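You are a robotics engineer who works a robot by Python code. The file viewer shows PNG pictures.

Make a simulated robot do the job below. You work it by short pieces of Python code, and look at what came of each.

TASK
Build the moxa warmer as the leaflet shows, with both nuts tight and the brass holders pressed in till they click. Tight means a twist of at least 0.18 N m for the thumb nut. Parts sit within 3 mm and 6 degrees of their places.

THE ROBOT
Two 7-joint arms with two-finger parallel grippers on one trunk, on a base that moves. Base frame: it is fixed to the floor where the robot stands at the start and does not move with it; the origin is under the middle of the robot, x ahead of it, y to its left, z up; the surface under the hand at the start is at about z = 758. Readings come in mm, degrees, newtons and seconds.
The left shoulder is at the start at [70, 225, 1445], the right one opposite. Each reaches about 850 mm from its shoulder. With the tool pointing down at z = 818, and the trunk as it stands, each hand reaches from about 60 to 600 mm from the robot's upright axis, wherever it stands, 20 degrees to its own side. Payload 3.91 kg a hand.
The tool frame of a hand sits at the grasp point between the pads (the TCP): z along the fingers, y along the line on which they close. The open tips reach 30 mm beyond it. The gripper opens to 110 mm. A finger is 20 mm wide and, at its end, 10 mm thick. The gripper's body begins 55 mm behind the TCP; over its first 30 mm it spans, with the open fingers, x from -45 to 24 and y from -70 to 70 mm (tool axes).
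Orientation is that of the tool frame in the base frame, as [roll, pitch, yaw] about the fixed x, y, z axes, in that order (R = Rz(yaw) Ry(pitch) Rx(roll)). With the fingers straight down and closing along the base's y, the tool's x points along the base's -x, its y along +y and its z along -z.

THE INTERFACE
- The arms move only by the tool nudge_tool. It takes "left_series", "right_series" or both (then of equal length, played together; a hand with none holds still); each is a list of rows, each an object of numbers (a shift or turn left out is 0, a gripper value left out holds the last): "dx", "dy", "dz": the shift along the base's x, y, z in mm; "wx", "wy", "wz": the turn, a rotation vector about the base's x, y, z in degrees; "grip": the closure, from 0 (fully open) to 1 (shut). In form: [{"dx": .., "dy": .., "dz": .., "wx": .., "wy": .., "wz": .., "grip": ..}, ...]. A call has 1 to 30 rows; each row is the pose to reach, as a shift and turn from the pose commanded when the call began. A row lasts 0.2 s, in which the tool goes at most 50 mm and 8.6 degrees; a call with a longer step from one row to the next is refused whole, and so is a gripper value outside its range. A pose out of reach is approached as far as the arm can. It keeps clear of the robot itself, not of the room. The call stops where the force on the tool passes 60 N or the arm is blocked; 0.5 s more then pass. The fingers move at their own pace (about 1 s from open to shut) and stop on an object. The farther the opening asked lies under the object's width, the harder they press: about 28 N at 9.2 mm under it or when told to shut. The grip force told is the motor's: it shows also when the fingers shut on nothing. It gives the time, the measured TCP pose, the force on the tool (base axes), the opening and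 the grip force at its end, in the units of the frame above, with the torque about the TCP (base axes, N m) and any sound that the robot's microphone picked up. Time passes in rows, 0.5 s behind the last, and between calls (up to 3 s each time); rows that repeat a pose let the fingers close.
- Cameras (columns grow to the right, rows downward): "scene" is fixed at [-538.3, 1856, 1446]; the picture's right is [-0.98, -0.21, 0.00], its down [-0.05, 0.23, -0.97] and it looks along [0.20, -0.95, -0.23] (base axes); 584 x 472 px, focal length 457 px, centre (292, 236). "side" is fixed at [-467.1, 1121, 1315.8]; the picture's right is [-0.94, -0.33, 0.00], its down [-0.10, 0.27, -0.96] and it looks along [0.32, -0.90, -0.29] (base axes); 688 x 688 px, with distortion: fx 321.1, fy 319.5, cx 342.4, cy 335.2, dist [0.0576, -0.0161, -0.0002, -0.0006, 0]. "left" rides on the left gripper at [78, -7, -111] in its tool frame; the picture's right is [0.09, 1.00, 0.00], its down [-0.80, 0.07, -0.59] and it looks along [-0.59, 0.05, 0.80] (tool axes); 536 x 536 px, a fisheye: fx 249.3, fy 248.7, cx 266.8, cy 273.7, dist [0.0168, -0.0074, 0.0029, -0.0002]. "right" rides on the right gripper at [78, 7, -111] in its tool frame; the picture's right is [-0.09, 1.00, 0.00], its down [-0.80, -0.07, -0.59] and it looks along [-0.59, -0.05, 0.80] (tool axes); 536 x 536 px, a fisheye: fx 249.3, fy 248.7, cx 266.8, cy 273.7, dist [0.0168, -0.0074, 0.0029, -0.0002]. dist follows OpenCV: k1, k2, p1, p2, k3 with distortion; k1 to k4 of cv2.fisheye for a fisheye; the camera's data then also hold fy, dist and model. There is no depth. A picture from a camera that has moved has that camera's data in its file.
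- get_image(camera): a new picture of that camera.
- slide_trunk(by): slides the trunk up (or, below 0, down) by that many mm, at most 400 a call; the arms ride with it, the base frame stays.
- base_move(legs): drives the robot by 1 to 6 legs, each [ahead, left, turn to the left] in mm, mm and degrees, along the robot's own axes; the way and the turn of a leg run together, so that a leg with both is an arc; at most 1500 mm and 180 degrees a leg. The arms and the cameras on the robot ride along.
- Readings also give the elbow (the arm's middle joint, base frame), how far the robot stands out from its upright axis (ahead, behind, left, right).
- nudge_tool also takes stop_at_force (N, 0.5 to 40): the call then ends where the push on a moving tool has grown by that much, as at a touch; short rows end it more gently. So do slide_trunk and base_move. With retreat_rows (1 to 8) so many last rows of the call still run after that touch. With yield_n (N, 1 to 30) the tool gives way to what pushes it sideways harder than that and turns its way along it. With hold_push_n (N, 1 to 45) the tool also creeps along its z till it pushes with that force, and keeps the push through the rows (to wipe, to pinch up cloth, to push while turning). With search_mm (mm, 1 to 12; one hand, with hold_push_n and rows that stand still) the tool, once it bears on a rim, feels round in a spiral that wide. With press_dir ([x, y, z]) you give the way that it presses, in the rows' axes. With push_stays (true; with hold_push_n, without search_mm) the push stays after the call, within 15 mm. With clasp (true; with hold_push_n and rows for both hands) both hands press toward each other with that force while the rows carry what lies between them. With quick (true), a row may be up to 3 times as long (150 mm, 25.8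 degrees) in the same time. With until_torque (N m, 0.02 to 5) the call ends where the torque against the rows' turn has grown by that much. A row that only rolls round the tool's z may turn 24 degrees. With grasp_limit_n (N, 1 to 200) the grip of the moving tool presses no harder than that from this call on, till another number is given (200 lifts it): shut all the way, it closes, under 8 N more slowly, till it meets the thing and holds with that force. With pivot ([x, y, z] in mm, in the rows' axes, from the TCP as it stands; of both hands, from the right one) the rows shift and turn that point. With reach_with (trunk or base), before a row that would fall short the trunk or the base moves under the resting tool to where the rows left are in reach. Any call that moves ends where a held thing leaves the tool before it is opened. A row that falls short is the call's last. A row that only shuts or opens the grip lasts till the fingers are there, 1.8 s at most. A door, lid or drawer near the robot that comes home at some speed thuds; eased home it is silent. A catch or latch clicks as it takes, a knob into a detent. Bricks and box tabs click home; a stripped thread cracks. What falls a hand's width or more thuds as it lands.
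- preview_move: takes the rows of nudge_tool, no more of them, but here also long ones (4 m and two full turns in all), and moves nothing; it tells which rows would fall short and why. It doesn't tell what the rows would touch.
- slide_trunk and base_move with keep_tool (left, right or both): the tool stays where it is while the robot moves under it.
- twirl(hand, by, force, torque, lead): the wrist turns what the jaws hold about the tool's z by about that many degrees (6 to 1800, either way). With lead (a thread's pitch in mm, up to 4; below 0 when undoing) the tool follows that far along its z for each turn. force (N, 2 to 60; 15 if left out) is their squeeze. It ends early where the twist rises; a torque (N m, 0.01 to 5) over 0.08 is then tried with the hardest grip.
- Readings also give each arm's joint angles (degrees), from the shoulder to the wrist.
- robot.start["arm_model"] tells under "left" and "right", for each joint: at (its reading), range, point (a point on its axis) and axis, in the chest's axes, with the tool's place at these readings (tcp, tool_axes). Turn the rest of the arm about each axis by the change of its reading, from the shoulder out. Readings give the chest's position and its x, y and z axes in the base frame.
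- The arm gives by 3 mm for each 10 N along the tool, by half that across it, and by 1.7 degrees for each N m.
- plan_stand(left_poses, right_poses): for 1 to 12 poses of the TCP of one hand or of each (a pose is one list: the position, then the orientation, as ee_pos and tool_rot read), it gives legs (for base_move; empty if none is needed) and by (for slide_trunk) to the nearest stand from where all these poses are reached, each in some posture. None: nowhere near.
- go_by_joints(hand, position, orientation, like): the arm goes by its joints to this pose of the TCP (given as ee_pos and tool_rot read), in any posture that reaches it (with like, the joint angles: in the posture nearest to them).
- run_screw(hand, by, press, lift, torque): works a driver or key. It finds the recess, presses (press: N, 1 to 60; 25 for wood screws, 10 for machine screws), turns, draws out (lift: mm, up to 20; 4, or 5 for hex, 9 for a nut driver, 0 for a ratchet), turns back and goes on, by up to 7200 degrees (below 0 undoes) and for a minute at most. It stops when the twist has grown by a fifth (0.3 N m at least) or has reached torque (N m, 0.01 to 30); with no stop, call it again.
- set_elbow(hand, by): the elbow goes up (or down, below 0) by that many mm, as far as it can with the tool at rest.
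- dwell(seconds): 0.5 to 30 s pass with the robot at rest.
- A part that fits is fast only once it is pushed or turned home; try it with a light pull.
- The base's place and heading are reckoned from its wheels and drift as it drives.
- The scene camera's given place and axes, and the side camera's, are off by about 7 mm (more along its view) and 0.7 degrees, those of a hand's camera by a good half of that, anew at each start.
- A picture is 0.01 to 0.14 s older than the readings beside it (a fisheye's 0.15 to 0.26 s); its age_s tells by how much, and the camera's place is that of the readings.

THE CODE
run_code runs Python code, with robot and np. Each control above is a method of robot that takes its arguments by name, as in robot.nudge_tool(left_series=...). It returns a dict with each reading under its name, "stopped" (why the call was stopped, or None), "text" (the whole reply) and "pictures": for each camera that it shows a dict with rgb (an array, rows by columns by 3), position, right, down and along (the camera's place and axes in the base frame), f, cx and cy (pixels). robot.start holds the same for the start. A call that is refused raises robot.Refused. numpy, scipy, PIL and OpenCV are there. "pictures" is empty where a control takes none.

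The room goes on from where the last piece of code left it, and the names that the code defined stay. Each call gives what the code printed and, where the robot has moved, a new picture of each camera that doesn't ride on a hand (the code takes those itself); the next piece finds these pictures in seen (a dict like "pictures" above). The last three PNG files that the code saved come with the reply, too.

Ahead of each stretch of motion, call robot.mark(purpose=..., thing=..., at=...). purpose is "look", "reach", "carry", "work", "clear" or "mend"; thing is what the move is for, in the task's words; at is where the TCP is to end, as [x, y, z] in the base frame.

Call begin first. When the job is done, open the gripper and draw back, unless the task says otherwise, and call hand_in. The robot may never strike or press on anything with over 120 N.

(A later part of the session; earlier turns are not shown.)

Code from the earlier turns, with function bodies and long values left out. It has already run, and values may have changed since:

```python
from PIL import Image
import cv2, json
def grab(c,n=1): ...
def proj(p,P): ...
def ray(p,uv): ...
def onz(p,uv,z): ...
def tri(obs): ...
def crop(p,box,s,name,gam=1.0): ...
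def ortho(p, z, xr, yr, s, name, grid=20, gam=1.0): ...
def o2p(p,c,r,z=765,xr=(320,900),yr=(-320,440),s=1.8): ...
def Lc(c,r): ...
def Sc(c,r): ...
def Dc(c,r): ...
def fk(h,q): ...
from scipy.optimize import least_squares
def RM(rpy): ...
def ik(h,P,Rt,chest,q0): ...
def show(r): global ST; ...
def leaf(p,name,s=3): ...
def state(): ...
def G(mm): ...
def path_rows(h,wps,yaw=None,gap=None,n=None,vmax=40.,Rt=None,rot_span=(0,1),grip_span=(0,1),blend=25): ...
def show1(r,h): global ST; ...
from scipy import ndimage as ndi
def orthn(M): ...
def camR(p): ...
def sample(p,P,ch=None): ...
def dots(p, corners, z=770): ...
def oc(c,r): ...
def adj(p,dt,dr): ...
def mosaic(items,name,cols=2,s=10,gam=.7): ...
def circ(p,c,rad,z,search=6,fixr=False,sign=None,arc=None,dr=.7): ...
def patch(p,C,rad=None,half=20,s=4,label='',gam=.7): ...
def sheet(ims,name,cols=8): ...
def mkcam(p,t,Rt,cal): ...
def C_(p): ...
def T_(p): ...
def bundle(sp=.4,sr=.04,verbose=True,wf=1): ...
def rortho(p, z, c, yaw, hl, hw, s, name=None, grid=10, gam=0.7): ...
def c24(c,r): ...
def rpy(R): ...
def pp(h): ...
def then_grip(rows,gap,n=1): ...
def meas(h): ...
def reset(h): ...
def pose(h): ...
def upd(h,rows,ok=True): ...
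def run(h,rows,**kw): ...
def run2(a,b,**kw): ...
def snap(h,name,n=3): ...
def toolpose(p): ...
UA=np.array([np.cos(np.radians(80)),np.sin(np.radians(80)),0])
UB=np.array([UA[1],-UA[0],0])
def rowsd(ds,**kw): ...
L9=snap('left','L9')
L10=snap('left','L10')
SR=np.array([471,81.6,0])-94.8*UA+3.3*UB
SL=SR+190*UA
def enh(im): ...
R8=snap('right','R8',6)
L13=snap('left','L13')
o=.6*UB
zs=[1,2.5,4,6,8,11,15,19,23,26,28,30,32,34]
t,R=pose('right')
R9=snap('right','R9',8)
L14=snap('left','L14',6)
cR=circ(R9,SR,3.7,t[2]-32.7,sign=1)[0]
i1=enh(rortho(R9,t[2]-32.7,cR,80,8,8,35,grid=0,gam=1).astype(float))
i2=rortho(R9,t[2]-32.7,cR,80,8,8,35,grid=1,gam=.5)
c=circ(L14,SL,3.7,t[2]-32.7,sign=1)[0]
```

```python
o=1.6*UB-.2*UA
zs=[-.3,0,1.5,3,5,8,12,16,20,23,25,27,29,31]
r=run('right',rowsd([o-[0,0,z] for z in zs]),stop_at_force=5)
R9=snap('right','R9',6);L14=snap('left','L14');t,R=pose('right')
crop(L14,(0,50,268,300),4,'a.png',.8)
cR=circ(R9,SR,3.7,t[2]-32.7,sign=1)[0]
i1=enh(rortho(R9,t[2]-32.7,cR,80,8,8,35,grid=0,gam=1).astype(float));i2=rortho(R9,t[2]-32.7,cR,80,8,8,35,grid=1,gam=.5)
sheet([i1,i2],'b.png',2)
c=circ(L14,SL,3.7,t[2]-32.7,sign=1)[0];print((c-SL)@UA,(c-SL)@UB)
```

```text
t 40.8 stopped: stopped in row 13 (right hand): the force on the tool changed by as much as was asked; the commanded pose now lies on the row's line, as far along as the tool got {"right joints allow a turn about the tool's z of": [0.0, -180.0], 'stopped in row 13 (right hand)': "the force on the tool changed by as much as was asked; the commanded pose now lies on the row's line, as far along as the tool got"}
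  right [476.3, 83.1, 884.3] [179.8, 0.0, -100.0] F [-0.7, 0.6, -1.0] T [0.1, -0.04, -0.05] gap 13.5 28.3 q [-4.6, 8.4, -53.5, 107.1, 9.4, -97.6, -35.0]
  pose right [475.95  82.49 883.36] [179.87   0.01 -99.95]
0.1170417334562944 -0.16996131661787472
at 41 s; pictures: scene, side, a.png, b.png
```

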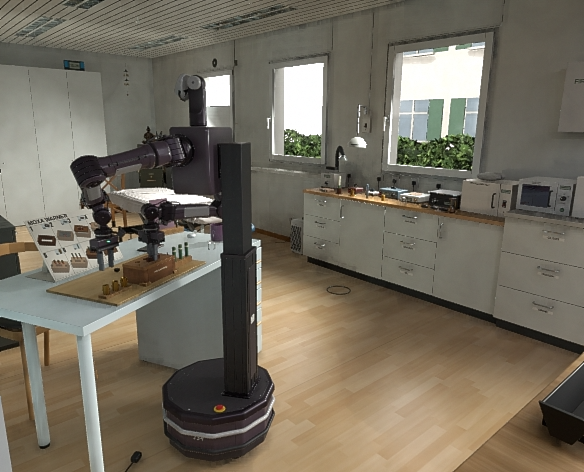

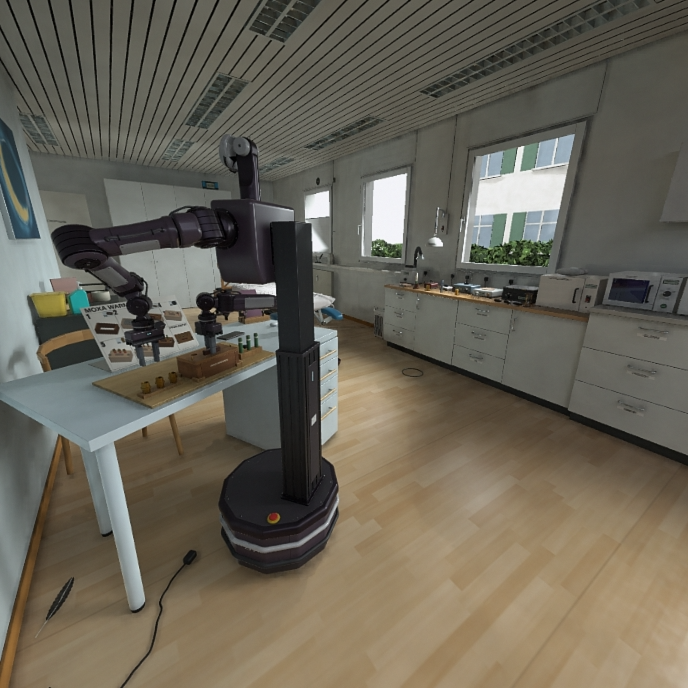

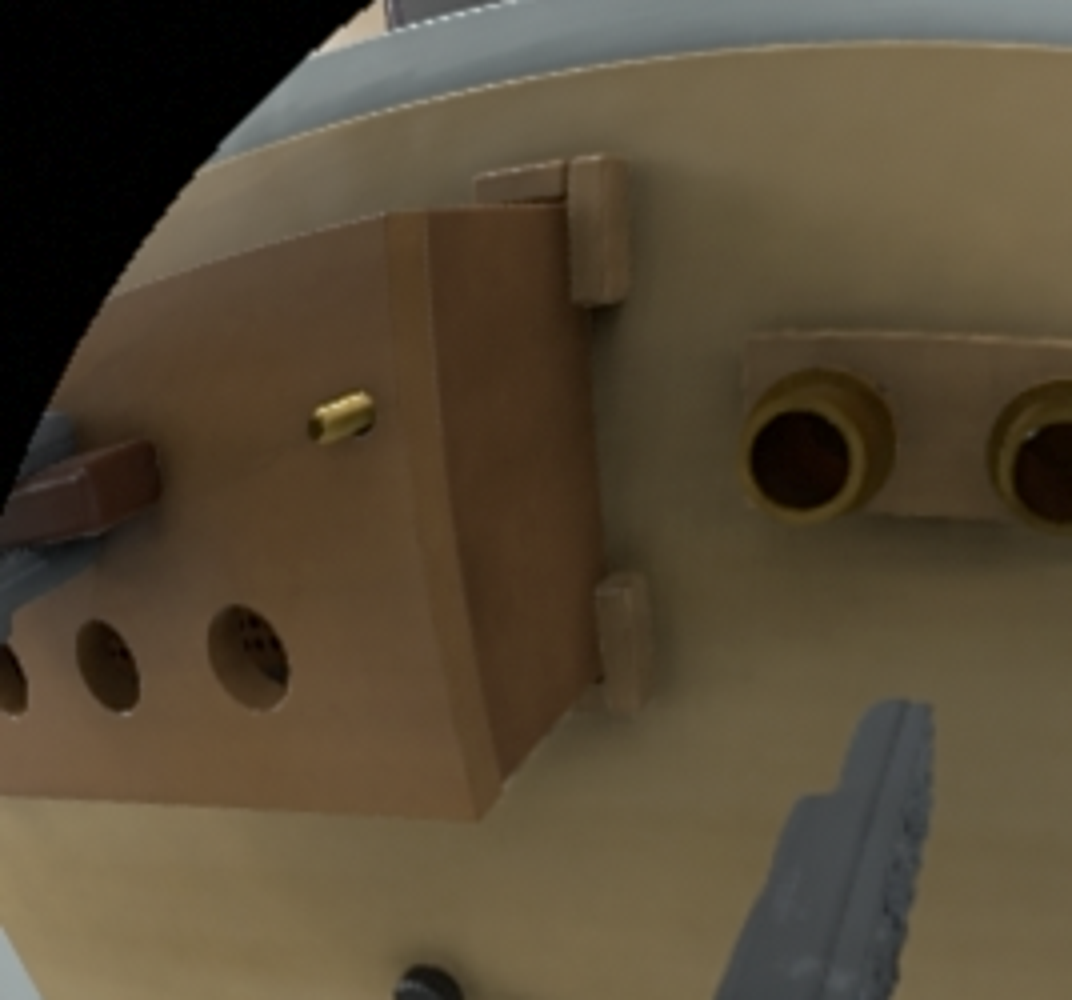

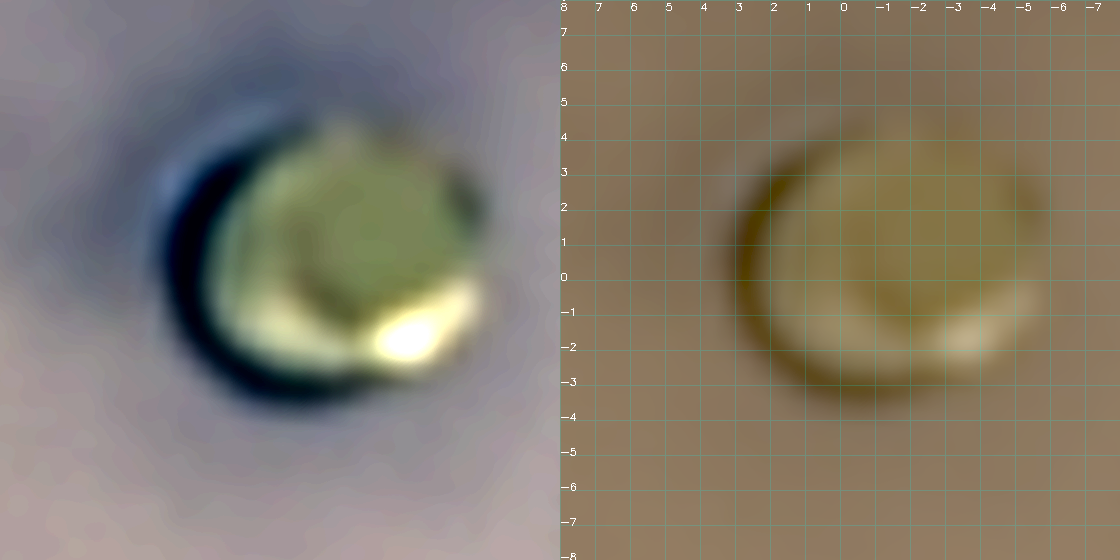

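```python
robot.mark(purpose='clear',thing='lid',at=[476,82,925])
r=run('right',[dict(grip=G(42))])
NR=np.array([538.0,-219.3,0]);NL=np.array([683.7,50.5,0])
b=path_rows('right',[[478,80,925],[538,-200,915],NR+[0,0,838]],-100,blend=30,vmax=42)
a=path_rows('left',[[640,250,899],[684,60,885],NL+[0,0,838]],170,42,n=len(b),blend=40)
print(len(a),len(b),robot.preview_move(left_series=a,right_series=b)['text'])
robot.mark(purpose='reach',thing='thumb nuts',at=list(NR+[0,0,801]))
r=run2(a,b)
R10=snap('right','R10');L15=snap('left','L15')
sheet([rortho(L15,784,NL,80,40,40,8,grid=5),rortho(R10,784,NR,80,40,40,8,grid=5)],'a.png',2)
for p,c in((L15,NL),(R10,NR)): print(circ(p,c,2.9,784,sign=1))
mosaic([(L9,(175,30),(60,50)),(L10,(60,130),(60,50))],'b.png')
mosaic([(L15,(0,0),(536,400)),(R10,(0,0),(536,400))],'c.png',cols=1,s=2)
```

```text
t 41.8 stopped: None {'left_mean force': [-0.04, -0.01, -0.18], 'right_mean force': [0.17, -0.21, 0.23], "right joints allow a turn about the tool's z of": [0.0, -180.0]}
  right [476.1, 83.4, 884.3] [179.8, 0.0, -100.0] F [0.2, -0.4, -0.5] T [-0.01, 0.01, -0.04] gap 42.6 0.1 q [-4.5, 8.3, -53.5, 107.0, 9.4, -97.6, -34.9]
  innov [-0.1  0.3  0. ]
  pose right [475.88  82.65 883.37] [179.86  -0.   -99.96]
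13 13 every row is in reach
t 45.6 stopped: None {"left joints allow a turn about the tool's z of": [330.0, -140.0], "right joints allow a turn about the tool's z of": [330.0, -150.0]}
  left [683.8, 50.1, 838.7] [179.9, 0.0, 170.1] F [0.1, 0.2, 0.0] T [0.02, -0.02, 0.0] gap 40.2 0.0 q [67.6, 2.2, -104.2, 55.7, -65.1, -10.5, 133.7]
  innov [-0.5  0.   0.5]
  pose left [683.44  50.52 838.28] [179.94  -0.03 170.02]
t 45.6 stopped: None {"left joints allow a turn about the tool's z of": [330.0, -140.0], "right joints allow a turn about the tool's z of": [330.0, -150.0]}
  right [540.0, -220.4, 836.0] [179.8, 0.0, -100.0] F [0.8, 0.2, 0.3] T [0.0, -0.01, 0.01] gap 42.6 0.0 q [-20.3, -3.1, 7.9, 109.1, 4.7, -88.5, -92.8]
  innov [ 1.2 -1.3 -1.2]
  pose right [ 538.66 -220.03  837.31] [179.93   0.01 -99.98]
(array([685.50081983,  48.96843386, 784.        ]), np.float64(3.1496281292866946), np.float64(6.950107118826686))
(array([ 537.96182787, -218.40068113,  784.        ]), np.float64(2.9876510274405264), np.float64(7.285870316314656))
at 46 s; pictures: scene, side, a.png, b.png, c.png
```

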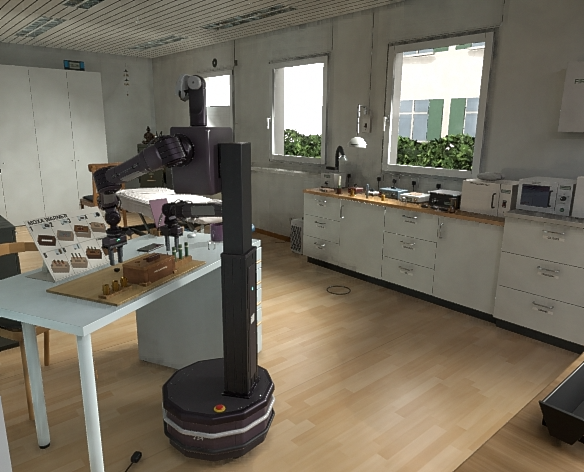

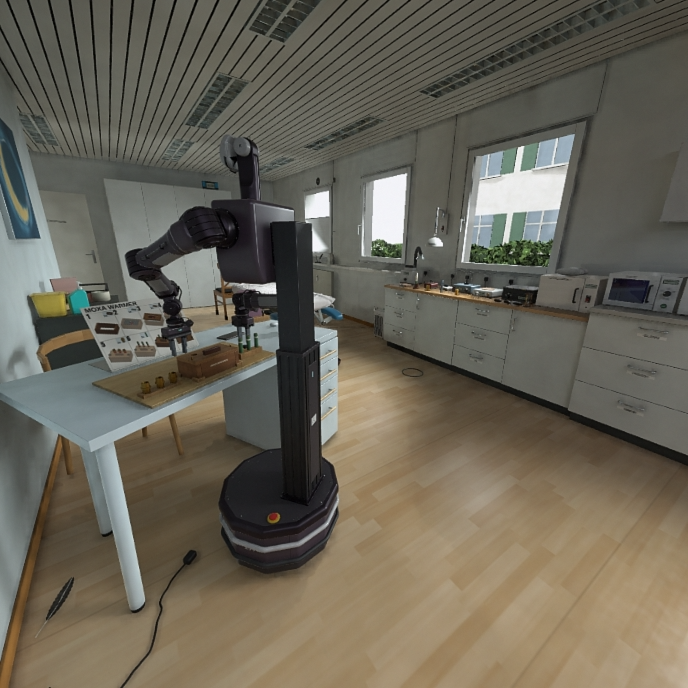

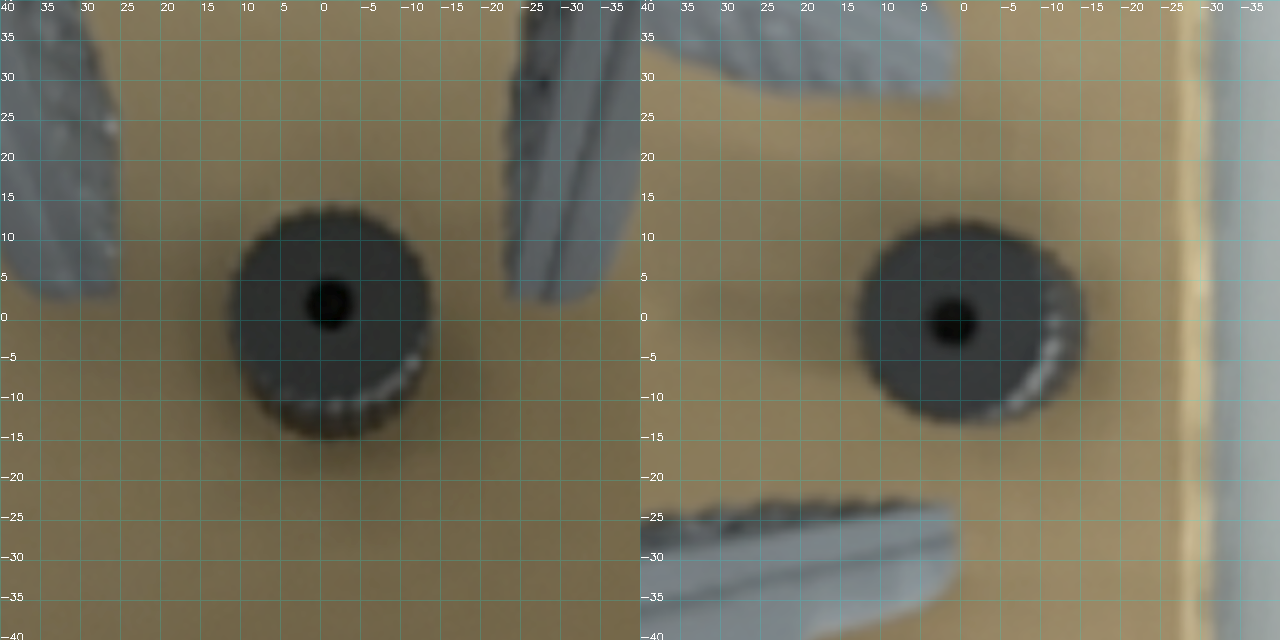

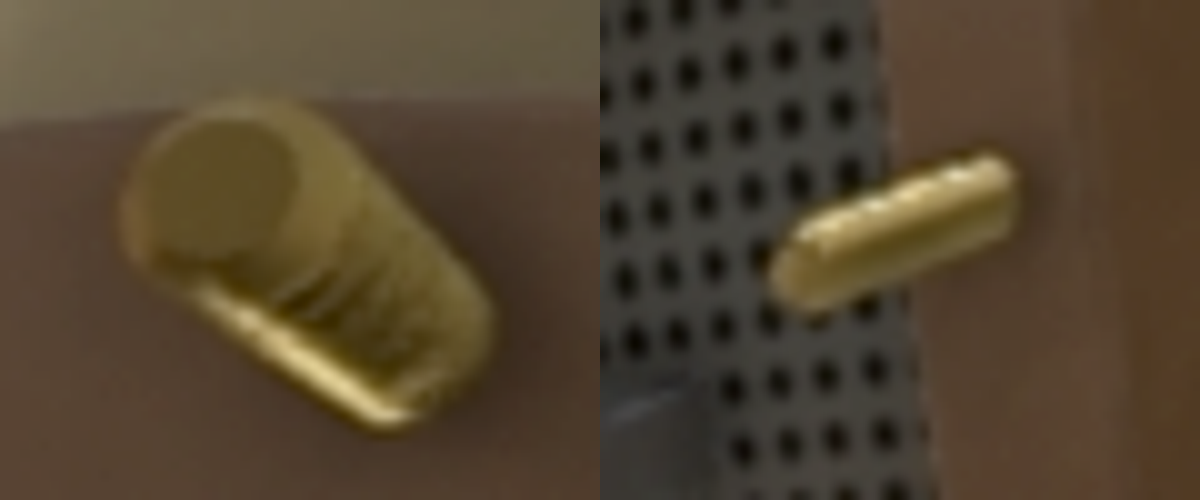

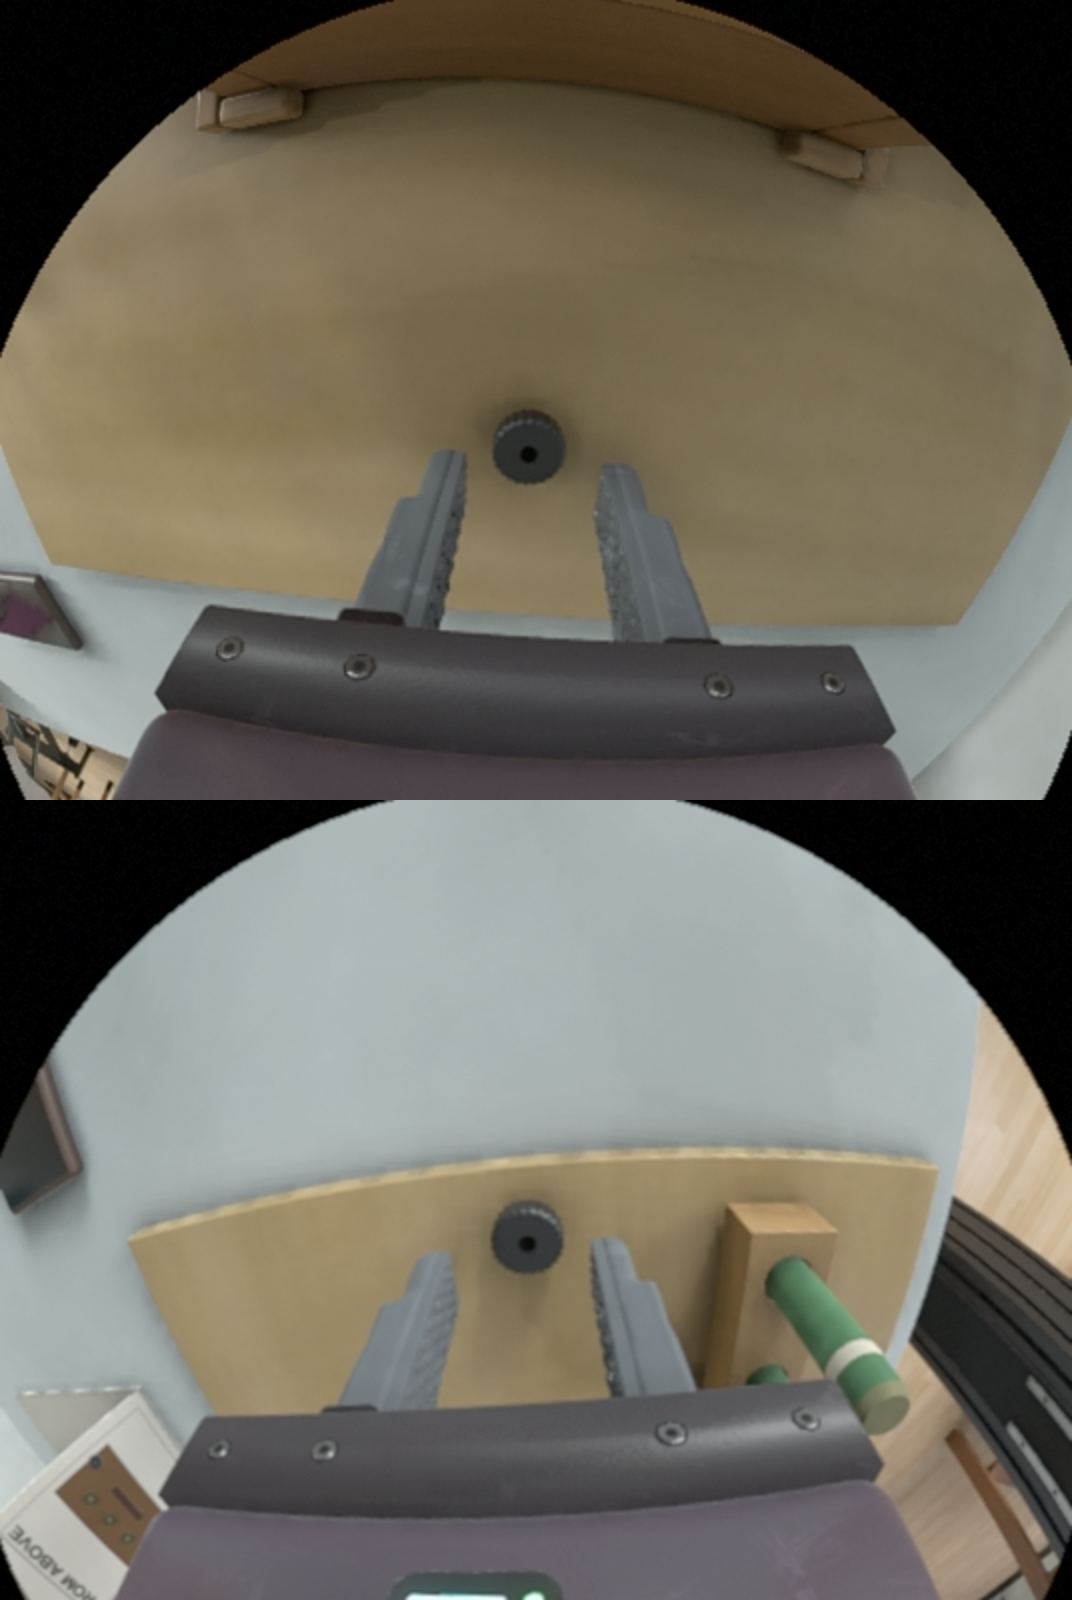

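```python
c=circ(R10,onz(R10,(442,306),866),9,866);print('stick3',c,(c[0]-NR)@UA,(c[0]-NR)@UB)
assert (c[0]-NR)@UB<-90
robot.mark(purpose='reach',thing='thumb nuts',at=[685.3,49,802])
a=path_rows('left',[[685.3,49,820],[685.3,49,802.3]],170,36,n=5);b=path_rows('right',[[538,-218.4,820],[538,-218.4,802]],-100,36,n=5)
r=run2(then_grip(a,0),then_grip(b,0))
R11=snap('right','R11');L16=snap('left','L16')
for n in('L16','R11'): print(n,circ(T_(n),(0,0),3,18,sign=1,search=4))
sheet([rortho(L16,784,NL,80,40,40,8,grid=5),rortho(R11,784,NR,80,40,40,8,grid=5)],'a.png',2)
```

```text
stick3 (array([ 443.76835808, -184.81587014,  866.        ]), np.float64(7.612979920921095), np.float64(6.747878808144612)) 17.597085541419318 -98.78815784543634
t 47.6 stopped: None {"left joints allow a turn about the tool's z of": [330.0, -140.0], "right joints allow a turn about the tool's z of": [90.0, -200.0]}
  left [687.0, 48.2, 803.5] [179.7, -0.2, 170.0] F [0.5, 0.7, -0.5] T [0.0, 0.0, 0.01] gap 23.9 28.0 q [63.6, -2.3, -106.1, 45.5, -61.3, -9.0, 128.9]
  innov [ 0.7 -0.3  0.9]
  pose left [685.59  48.89 802.69] [179.85  -0.1  170.  ]
t 47.6 stopped: None {"left joints allow a turn about the tool's z of": [330.0, -140.0], "right joints allow a turn about the tool's z of": [90.0, -200.0]}
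  right [537.2, -218.3, 802.3] [180.0, 0.3, -99.9] F [-0.3, -0.4, 0.4] T [0.04, 0.01, -0.01] gap 23.2 27.4 q [-19.8, -3.9, 8.6, 103.3, 3.9, -83.0, -92.9]
  innov [-1.1 -0.4 -0.1]
  pose right [ 537.52 -218.57  801.97] [179.98   0.13 -99.98]
L16 (array([ 0.50501473,  0.04827575, 18.        ]), np.float64(3.2504228523838963), np.float64(5.756865252191165))
R11 (array([ 0.42695103, -1.43932305, 18.        ]), np.float64(3.1664433153159326), np.float64(7.197946845504432))
at 48 s; pictures: scene, side, a.png
```

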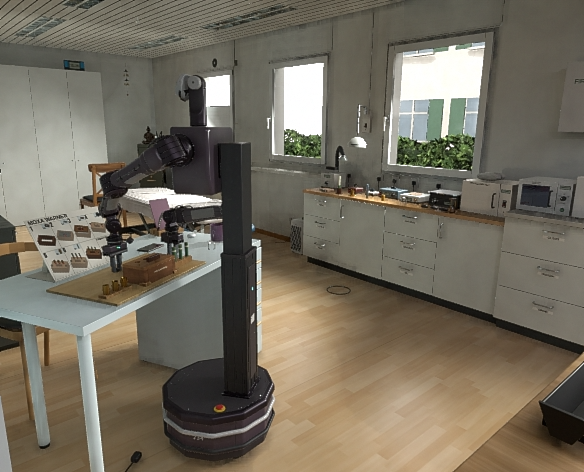

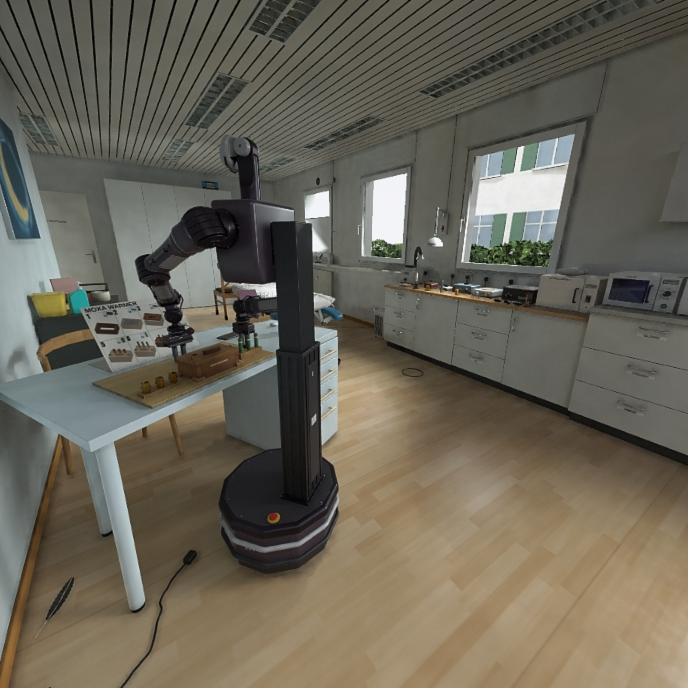

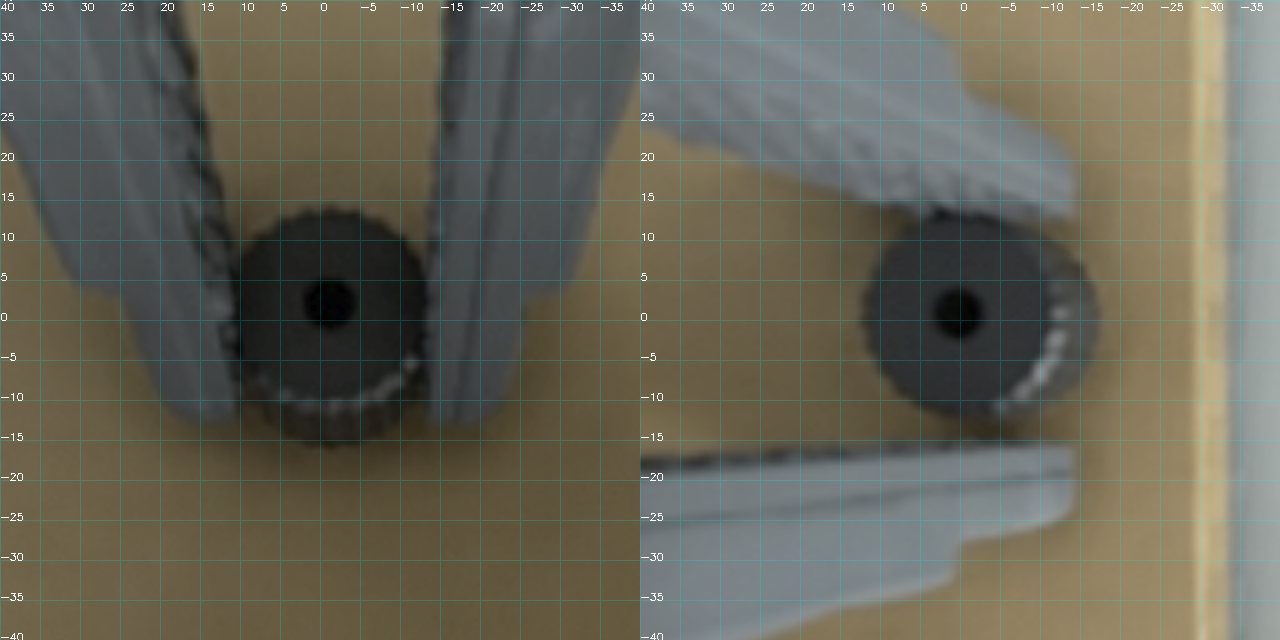

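```python
SLl=np.array([488.6,174.2,0])
robot.mark(purpose='carry',thing='left thumb nut',at=list(SLl+[0,0,895]))
rows=path_rows('left',[[675,55,930],SLl+[0,0,935],SLl+[0,0,922]],170,blend=45,vmax=32)
print(len(rows),robot.preview_move(left_series=rows)['text'])
r=run('left',rows)
L17=snap('left','L17');R11=snap('right','R11');t,R=pose('left')
for n in('L17','R11'): print(n,circ(T_(n),(0,0),3,18,sign=1,search=4))
rortho(L17,850.5,SLl,80,130,95,5,'b.png')
crop(L17,(0,0,536,400),2.4,'a.png',.8)
```

```text
15 every row is in reach
t 51.5 stopped: None {"left joints allow a turn about the tool's z of": [340.0, -10.0]}
  left [488.6, 174.7, 920.3] [179.9, 0.0, 170.2] F [-0.4, 0.3, 0.1] T [0.0, -0.03, -0.01] gap 23.9 27.9 q [73.4, 39.0, -108.5, 122.1, -71.6, -26.3, 160.6]
  innov [-0.5  0.8 -0.5]
  pose left [488.34 174.62 921.74] [179.98  -0.01 170.06]
L17 (array([ 0.48051149,  0.07874258, 18.        ]), np.float64(3.206726364773754), np.float64(5.7137456230639385))
R11 (array([ 0.70588809, -0.19998298, 18.        ]), np.float64(3.105250803294588), np.float64(6.8805351966721675))
at 52 s; pictures: scene, side, b.png, a.png
```

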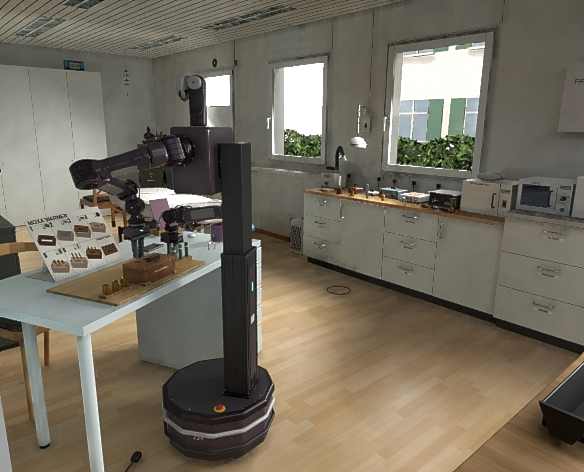

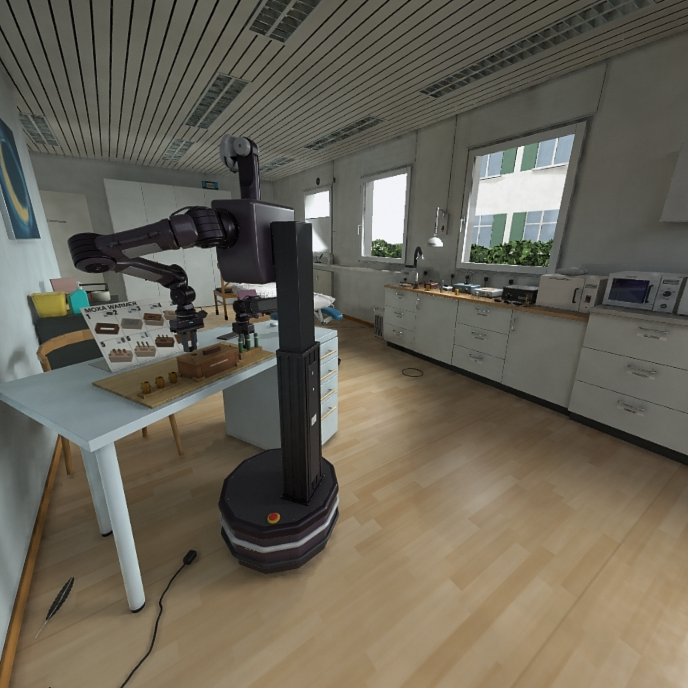

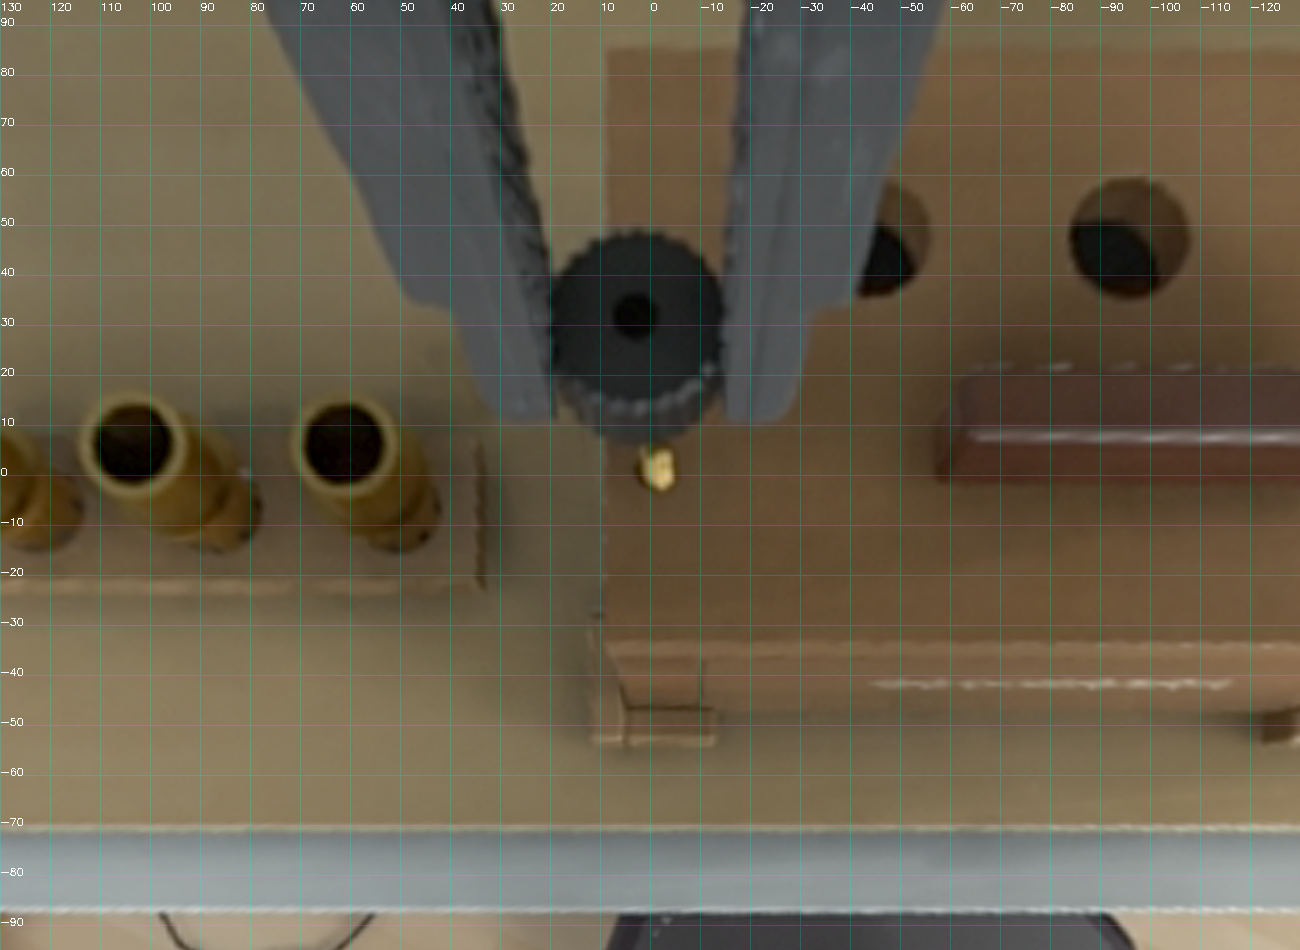

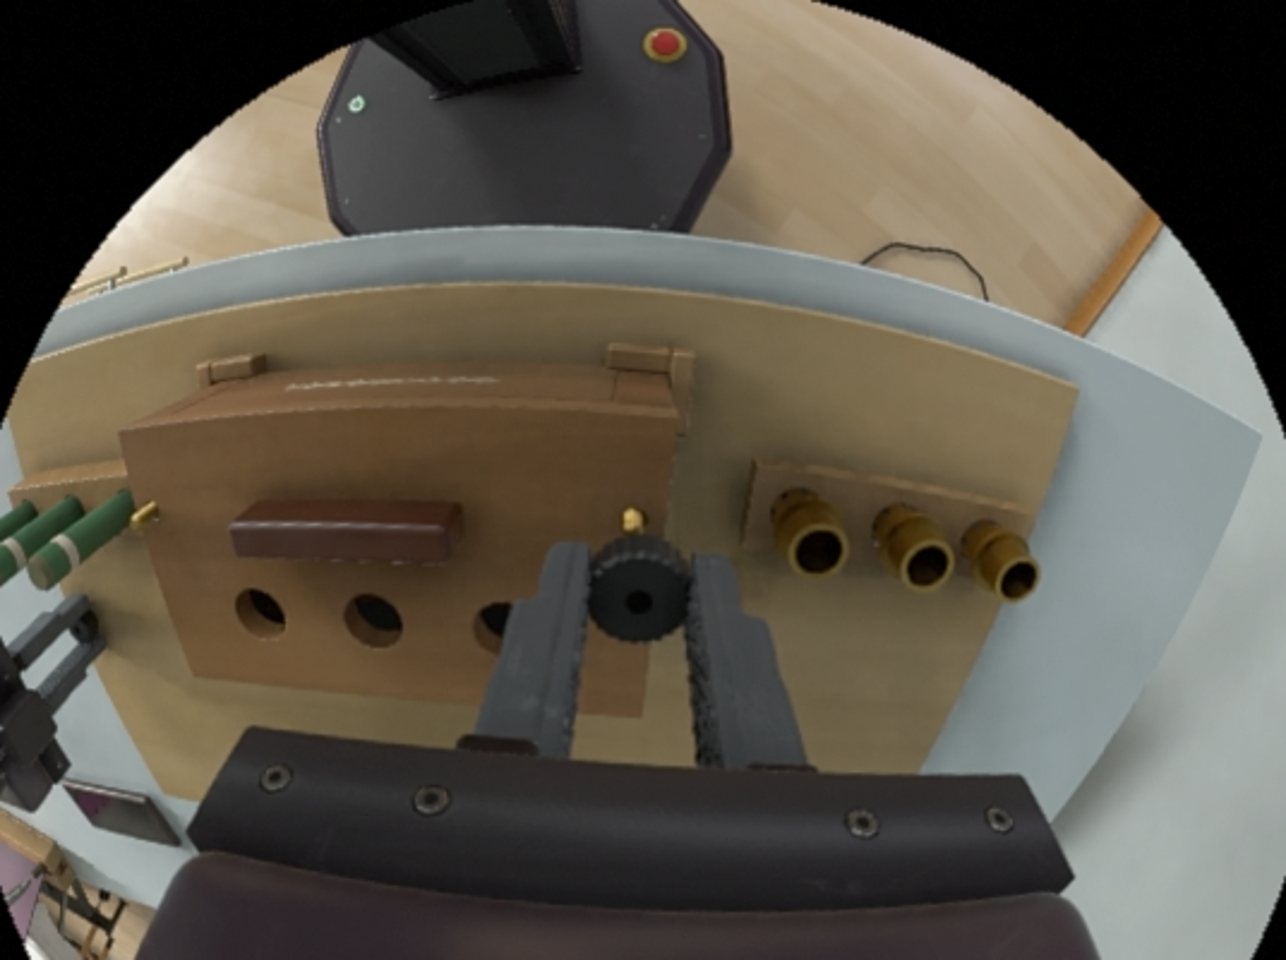

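```python
ZL=850.5
def lidmodel(holes=(1,1,1)):
    P=[];N=[];K=[]
    for a in np.arange(-98,99,6.): P+=[(a,-34.1),(a,84.2)];N+=[(0,-1),(0,1)];K+=['near','far']
    for b in np.arange(-29,81,4.): P+=[(104.4,b),(-104.4,b)];N+=[(1,0),(-1,0)];K+=['left','right']
    for on,a in zip(holes,(52,0,-52)):
        if on:
            for t in np.linspace(0,2*np.pi,24,endpoint=False):
                P.append((a+12*np.cos(t),46.8+12*np.sin(t)));N.append((-np.cos(t),-np.sin(t)));K.append('h%d'%a)
    return np.array(P),np.array(N,float),np.array(K)
def lidfit(p,holes=(1,1,1),x0=(472.5,81,ZL,80),name=None):
    P,N,K=lidmodel(holes);x=np.array(x0,float);im=p['rgb'].astype(float)
    def W(x,Q):
        a=np.radians(x[3]);ua=np.array([np.cos(a),np.sin(a),0]);ub=np.array([ua[1],-ua[0],0])
        return x[:3]+Q[...,:1]*ua+Q[...,1:]*ub
    for rng in(5,2.5,1.5):
        s=np.arange(-rng-2,rng+2.01,.25);Q=P[:,None]+s[None,:,None]*N[:,None]
        uv=proj(p,W(x,Q));v=np.stack([ndi.map_coordinates(im[...,k],[uv[...,1],uv[...,0]],order=1) for k in range(3)],-1)
        g=np.linalg.norm(ndi.gaussian_filter1d(v,2,axis=1,order=1),axis=-1);g[:,:8]=0;g[:,-8:]=0
        j=g.argmax(1);ins=v[:,:4].mean(1);gm=g.max(1);out=v[:,-4:].mean(1)
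        ok=(ins[:,0]>1.3*ins[:,2])&(ins[:,0]>1.25*ins[:,1])&(gm>.9)&(j>8)&(j<len(s)-9)&(np.hypot(*(uv[:,len(s)//2]-[p['cx'],p['cy']]).T)<268)
        jj=np.clip(j,1,len(s)-2);i=np.arange(len(j));den=g[i,jj-1]-2*g[i,jj]+g[i,jj+1];off=s[jj]+.25*.5*(g[i,jj-1]-g[i,jj+1])/np.where(den==0,1,den)
        E=W(x,P+off[:,None]*N);o=np.array(p['position']);D=E-o
        def f(y):
            X=o+D*((y[2]-o[2])/D[:,2:]);a=np.radians(y[3]);ua=np.array([np.cos(a),np.sin(a),0]);ub=np.array([ua[1],-ua[0],0])
            q=np.c_[(X-y[:3])@ua,(X-y[:3])@ub]
            return np.r_[((q-P)*N).sum(1)[ok],(y[2]-ZL)*.5,(y[3]-80)*1]
        so=least_squares(f,x,loss='cauchy',f_scale=.4 if rng<5 else 1);x=so.x
    res=so.fun[:-2]
    print('  lid',x.round(2),{k:(int((K[ok]==k).sum()),round(float(np.median(res[K[ok]==k])),2)) for k in map(str,np.unique(K[ok]))})
    if name:
        I=cv2.resize((255*(p['rgb']/255.)**.75).astype(np.uint8)[:400],None,fx=2.4,fy=2.4,interpolation=cv2.INTER_CUBIC)
        for q,k in zip(proj(p,W(x,P)),ok): cv2.circle(I,(int((q[0]+.5)*2.4),int((q[1]+.5)*2.4)),1,(0,255,0) if k else (255,0,0),-1)
        Image.fromarray(I).save(name)
    return lambda a,b,z=0:W(x,np.array([a,b],float))+[0,0,z]
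def ab(d): return np.array([d@UA,d@UB,d[2]]).round(2)
for p in(R9,L14): lidfit(p)
Wl=lidfit(L17,name='a.png');t,R=pose('left')
print('stud - nut',ab(Wl(95,0,11.5)-(t+R@[.48,.08,34])))
rortho(L17,Wl(95,0)[2],Wl(95,0),80,15,15,20,'b.png',grid=5)
```

```text
lid [472.91  81.54 850.81  80.1 ] {'far': (27, 0.1), 'h-52': (19, 0.07), 'h0': (24, -0.15), 'h52': (7, -0.12), 'near': (27, 0.05), 'right': (25, -0.08)}
  lid [472.97  80.78 850.58  79.85] {'far': (29, 0.22), 'h-52': (7, -0.1), 'h0': (24, -0.18), 'h52': (24, -0.14), 'left': (21, -0.08), 'near': (6, -0.0)}
  lid [472.73  79.97 850.52  79.81] {'far': (27, 0.22), 'h-52': (24, -0.14), 'h0': (24, -0.09), 'h52': (12, -0.2), 'left': (18, 0.0), 'near': (33, -0.02), 'right': (25, -0.08)}
stud - nut [ -1.02   1.87 -25.72]
at 52 s; pictures: a.png, b.png
```

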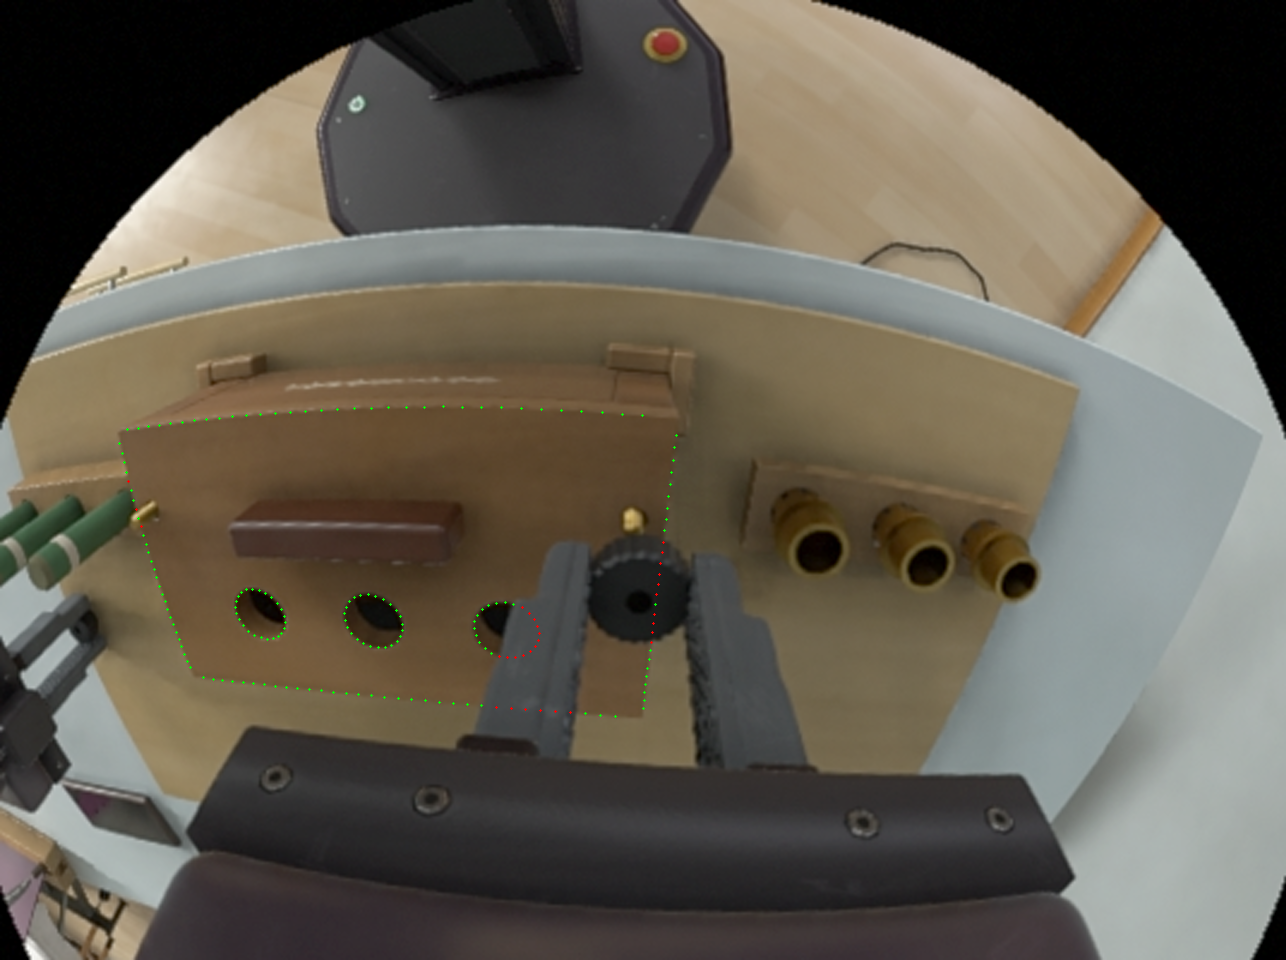

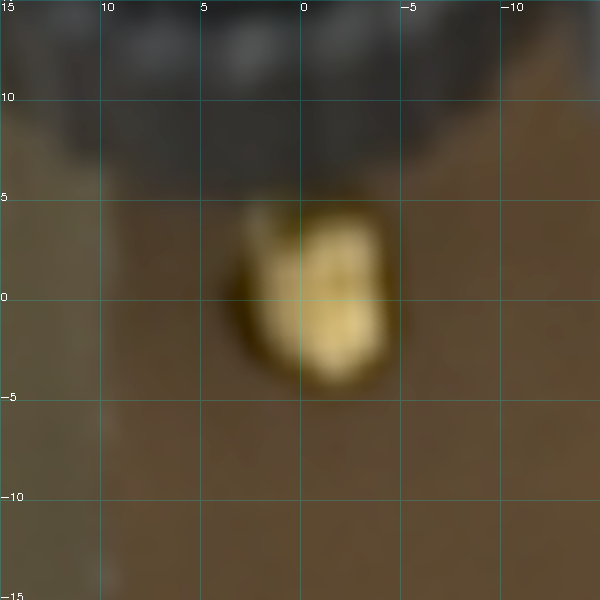

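```python
d=Wl(94.3,-.5,11.5)-(t+R@[.48,.08,34])+[0,0,3]
r=run('left',rowsd([d*[.6,.6,.25],d*[1,1,.7],d]))
L18=snap('left','L18');Wl=lidfit(L18);t,R=pose('left')
d=Wl(94.3,-.5,11.5)-(t+R@[.48,.08,34]);print('stud - nut',ab(d))
```

```text
t 52.4 stopped: None {"left joints allow a turn about the tool's z of": [340.0, -20.0]}
  left [490.2, 171.4, 898.1] [179.9, 0.0, 170.2] F [0.2, -0.4, -0.4] T [0.01, 0.0, -0.03] gap 23.9 27.6 q [70.8, 37.9, -109.6, 118.4, -68.6, -28.1, 157.5]
  innov [ 0.9 -0.7 -0.3]
  pose left [489.76 172.38 898.89] [179.96  -0.02 170.07]
  lid [472.32  81.21 847.93  79.83] {'far': (26, 0.21), 'h-52': (24, -0.19), 'h0': (24, -0.12), 'h52': (11, -0.4), 'left': (19, 0.03), 'near': (33, -0.02), 'right': (24, -0.04)}
stud - nut [ 1.39 -1.07 -5.47]
at 52 s; pictures: scene, side
```

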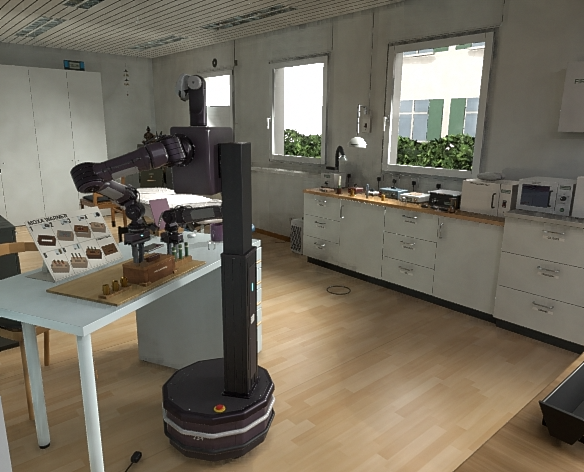

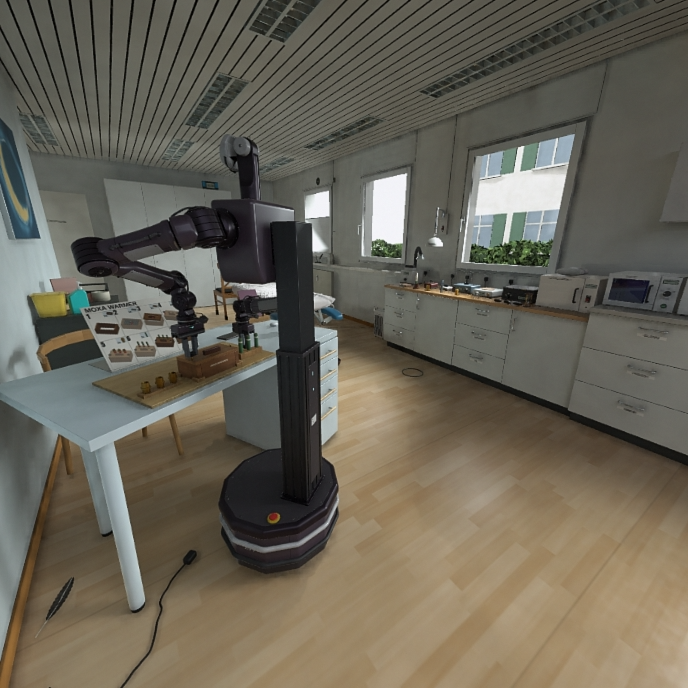

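```python
def settle(h=None,s=.5):
    global ST
    ST=robot.dwell(seconds=s)
    if h: print('  rest',h,ST[h+'_ee_pos'],'F',ST.get(h+'_mean force'),'T',ST[h+'_wrist_torque'],'gap',ST[h+'_finger_gap'],[l for l in ST['text'].split('\n') if 'sound' in l or 'heard' in l])
settle('left')
L18=snap('left','L18');Wl=lidfit(L18);t,R=pose('left')
d=Wl(94.3,-.5,11.5)-(t+R@[.48,.08,34]);print('stud - nut',ab(d))
```

```text
rest left [490.1, 171.4, 897.7] F [-0.2, -0.03, -0.19] T [0.02, 0.03, 0.02] gap 23.9 []
  lid [472.34  81.09 850.87  79.81] {'far': (23, 0.23), 'h-52': (24, -0.17), 'h0': (24, -0.1), 'h52': (10, -0.31), 'left': (19, 0.13), 'near': (33, -0.06), 'right': (25, -0.02)}
stud - nut [ 1.27 -1.   -2.52]
at 53 s; pictures: scene, side
```

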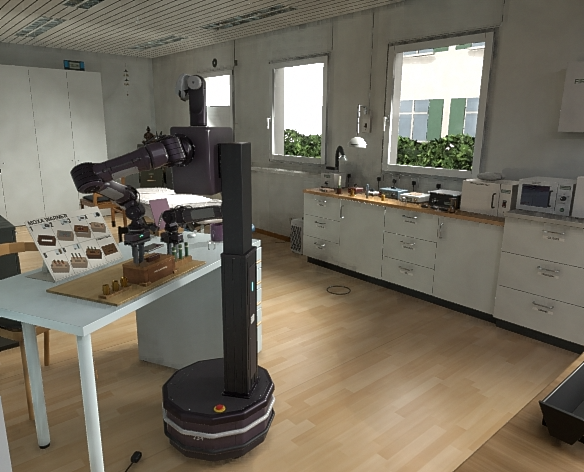

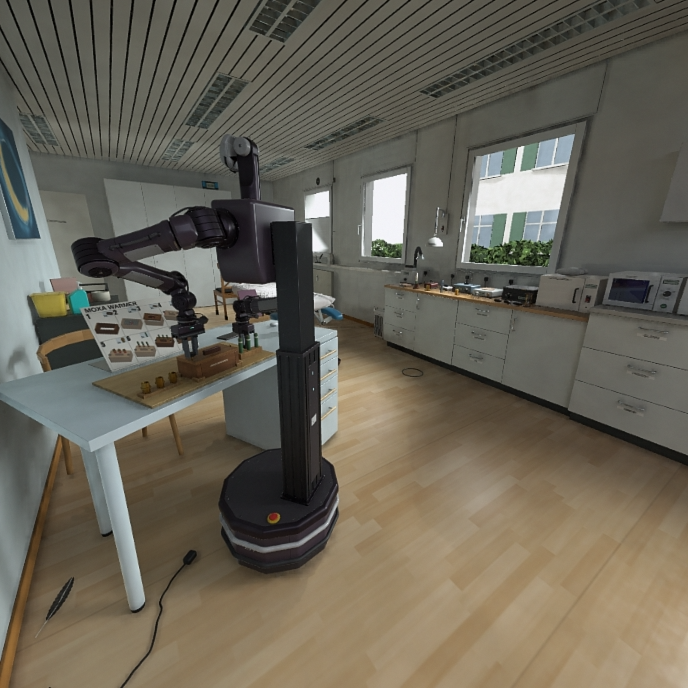

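```python
o=d*[1,1,0]
r=run('left',rowsd([o-[0,0,z] for z in (.5,1.5,2.5,4,5.5,7,8.5,10)]),stop_at_force=4)
settle('left')
L19=snap('left','L19');Wl=lidfit(L19);t,R=pose('left')
d=Wl(94.3,-.5,11.5)-(t+R@[.48,.08,34]);print('stud - nut',ab(d),circ(T_('L19'),(0,0),3,18,sign=1,search=4))
crop(L19,(180,170,360,310),6,'a.png',.7)
```

```text
t 54.8 stopped: None {"left joints allow a turn about the tool's z of": [340.0, -20.0]}
  left [490.2, 174.1, 889.7] [179.9, 0.0, 170.2] F [0.5, 1.4, -1.5] T [-0.02, -0.04, -0.01] gap 23.9 28.1 q [69.6, 37.9, -110.3, 117.1, -67.1, -29.1, 155.9]
  innov [0.4 1.1 0.4]
  pose left [489.13 174.2  889.05] [179.94  -0.03 170.1 ]
  rest left [490.2, 174.2, 889.7] F [0.15, 0.34, -1.71] T [0.03, 0.0, 0.0] gap 23.9 []
  lid [472.64  81.4  850.83  80.02] {'far': (7, 0.24), 'h-52': (24, -0.15), 'h0': (24, -0.1), 'h52': (11, -0.41), 'left': (19, 0.11), 'near': (33, -0.09), 'right': (24, -0.01)}
stud - nut [-0.07 -0.16  7.28] (array([ 0.34429674,  0.01494924, 18.        ]), np.float64(3.196979411853796), np.float64(5.912172816582857))
at 55 s; pictures: scene, side, a.png
```

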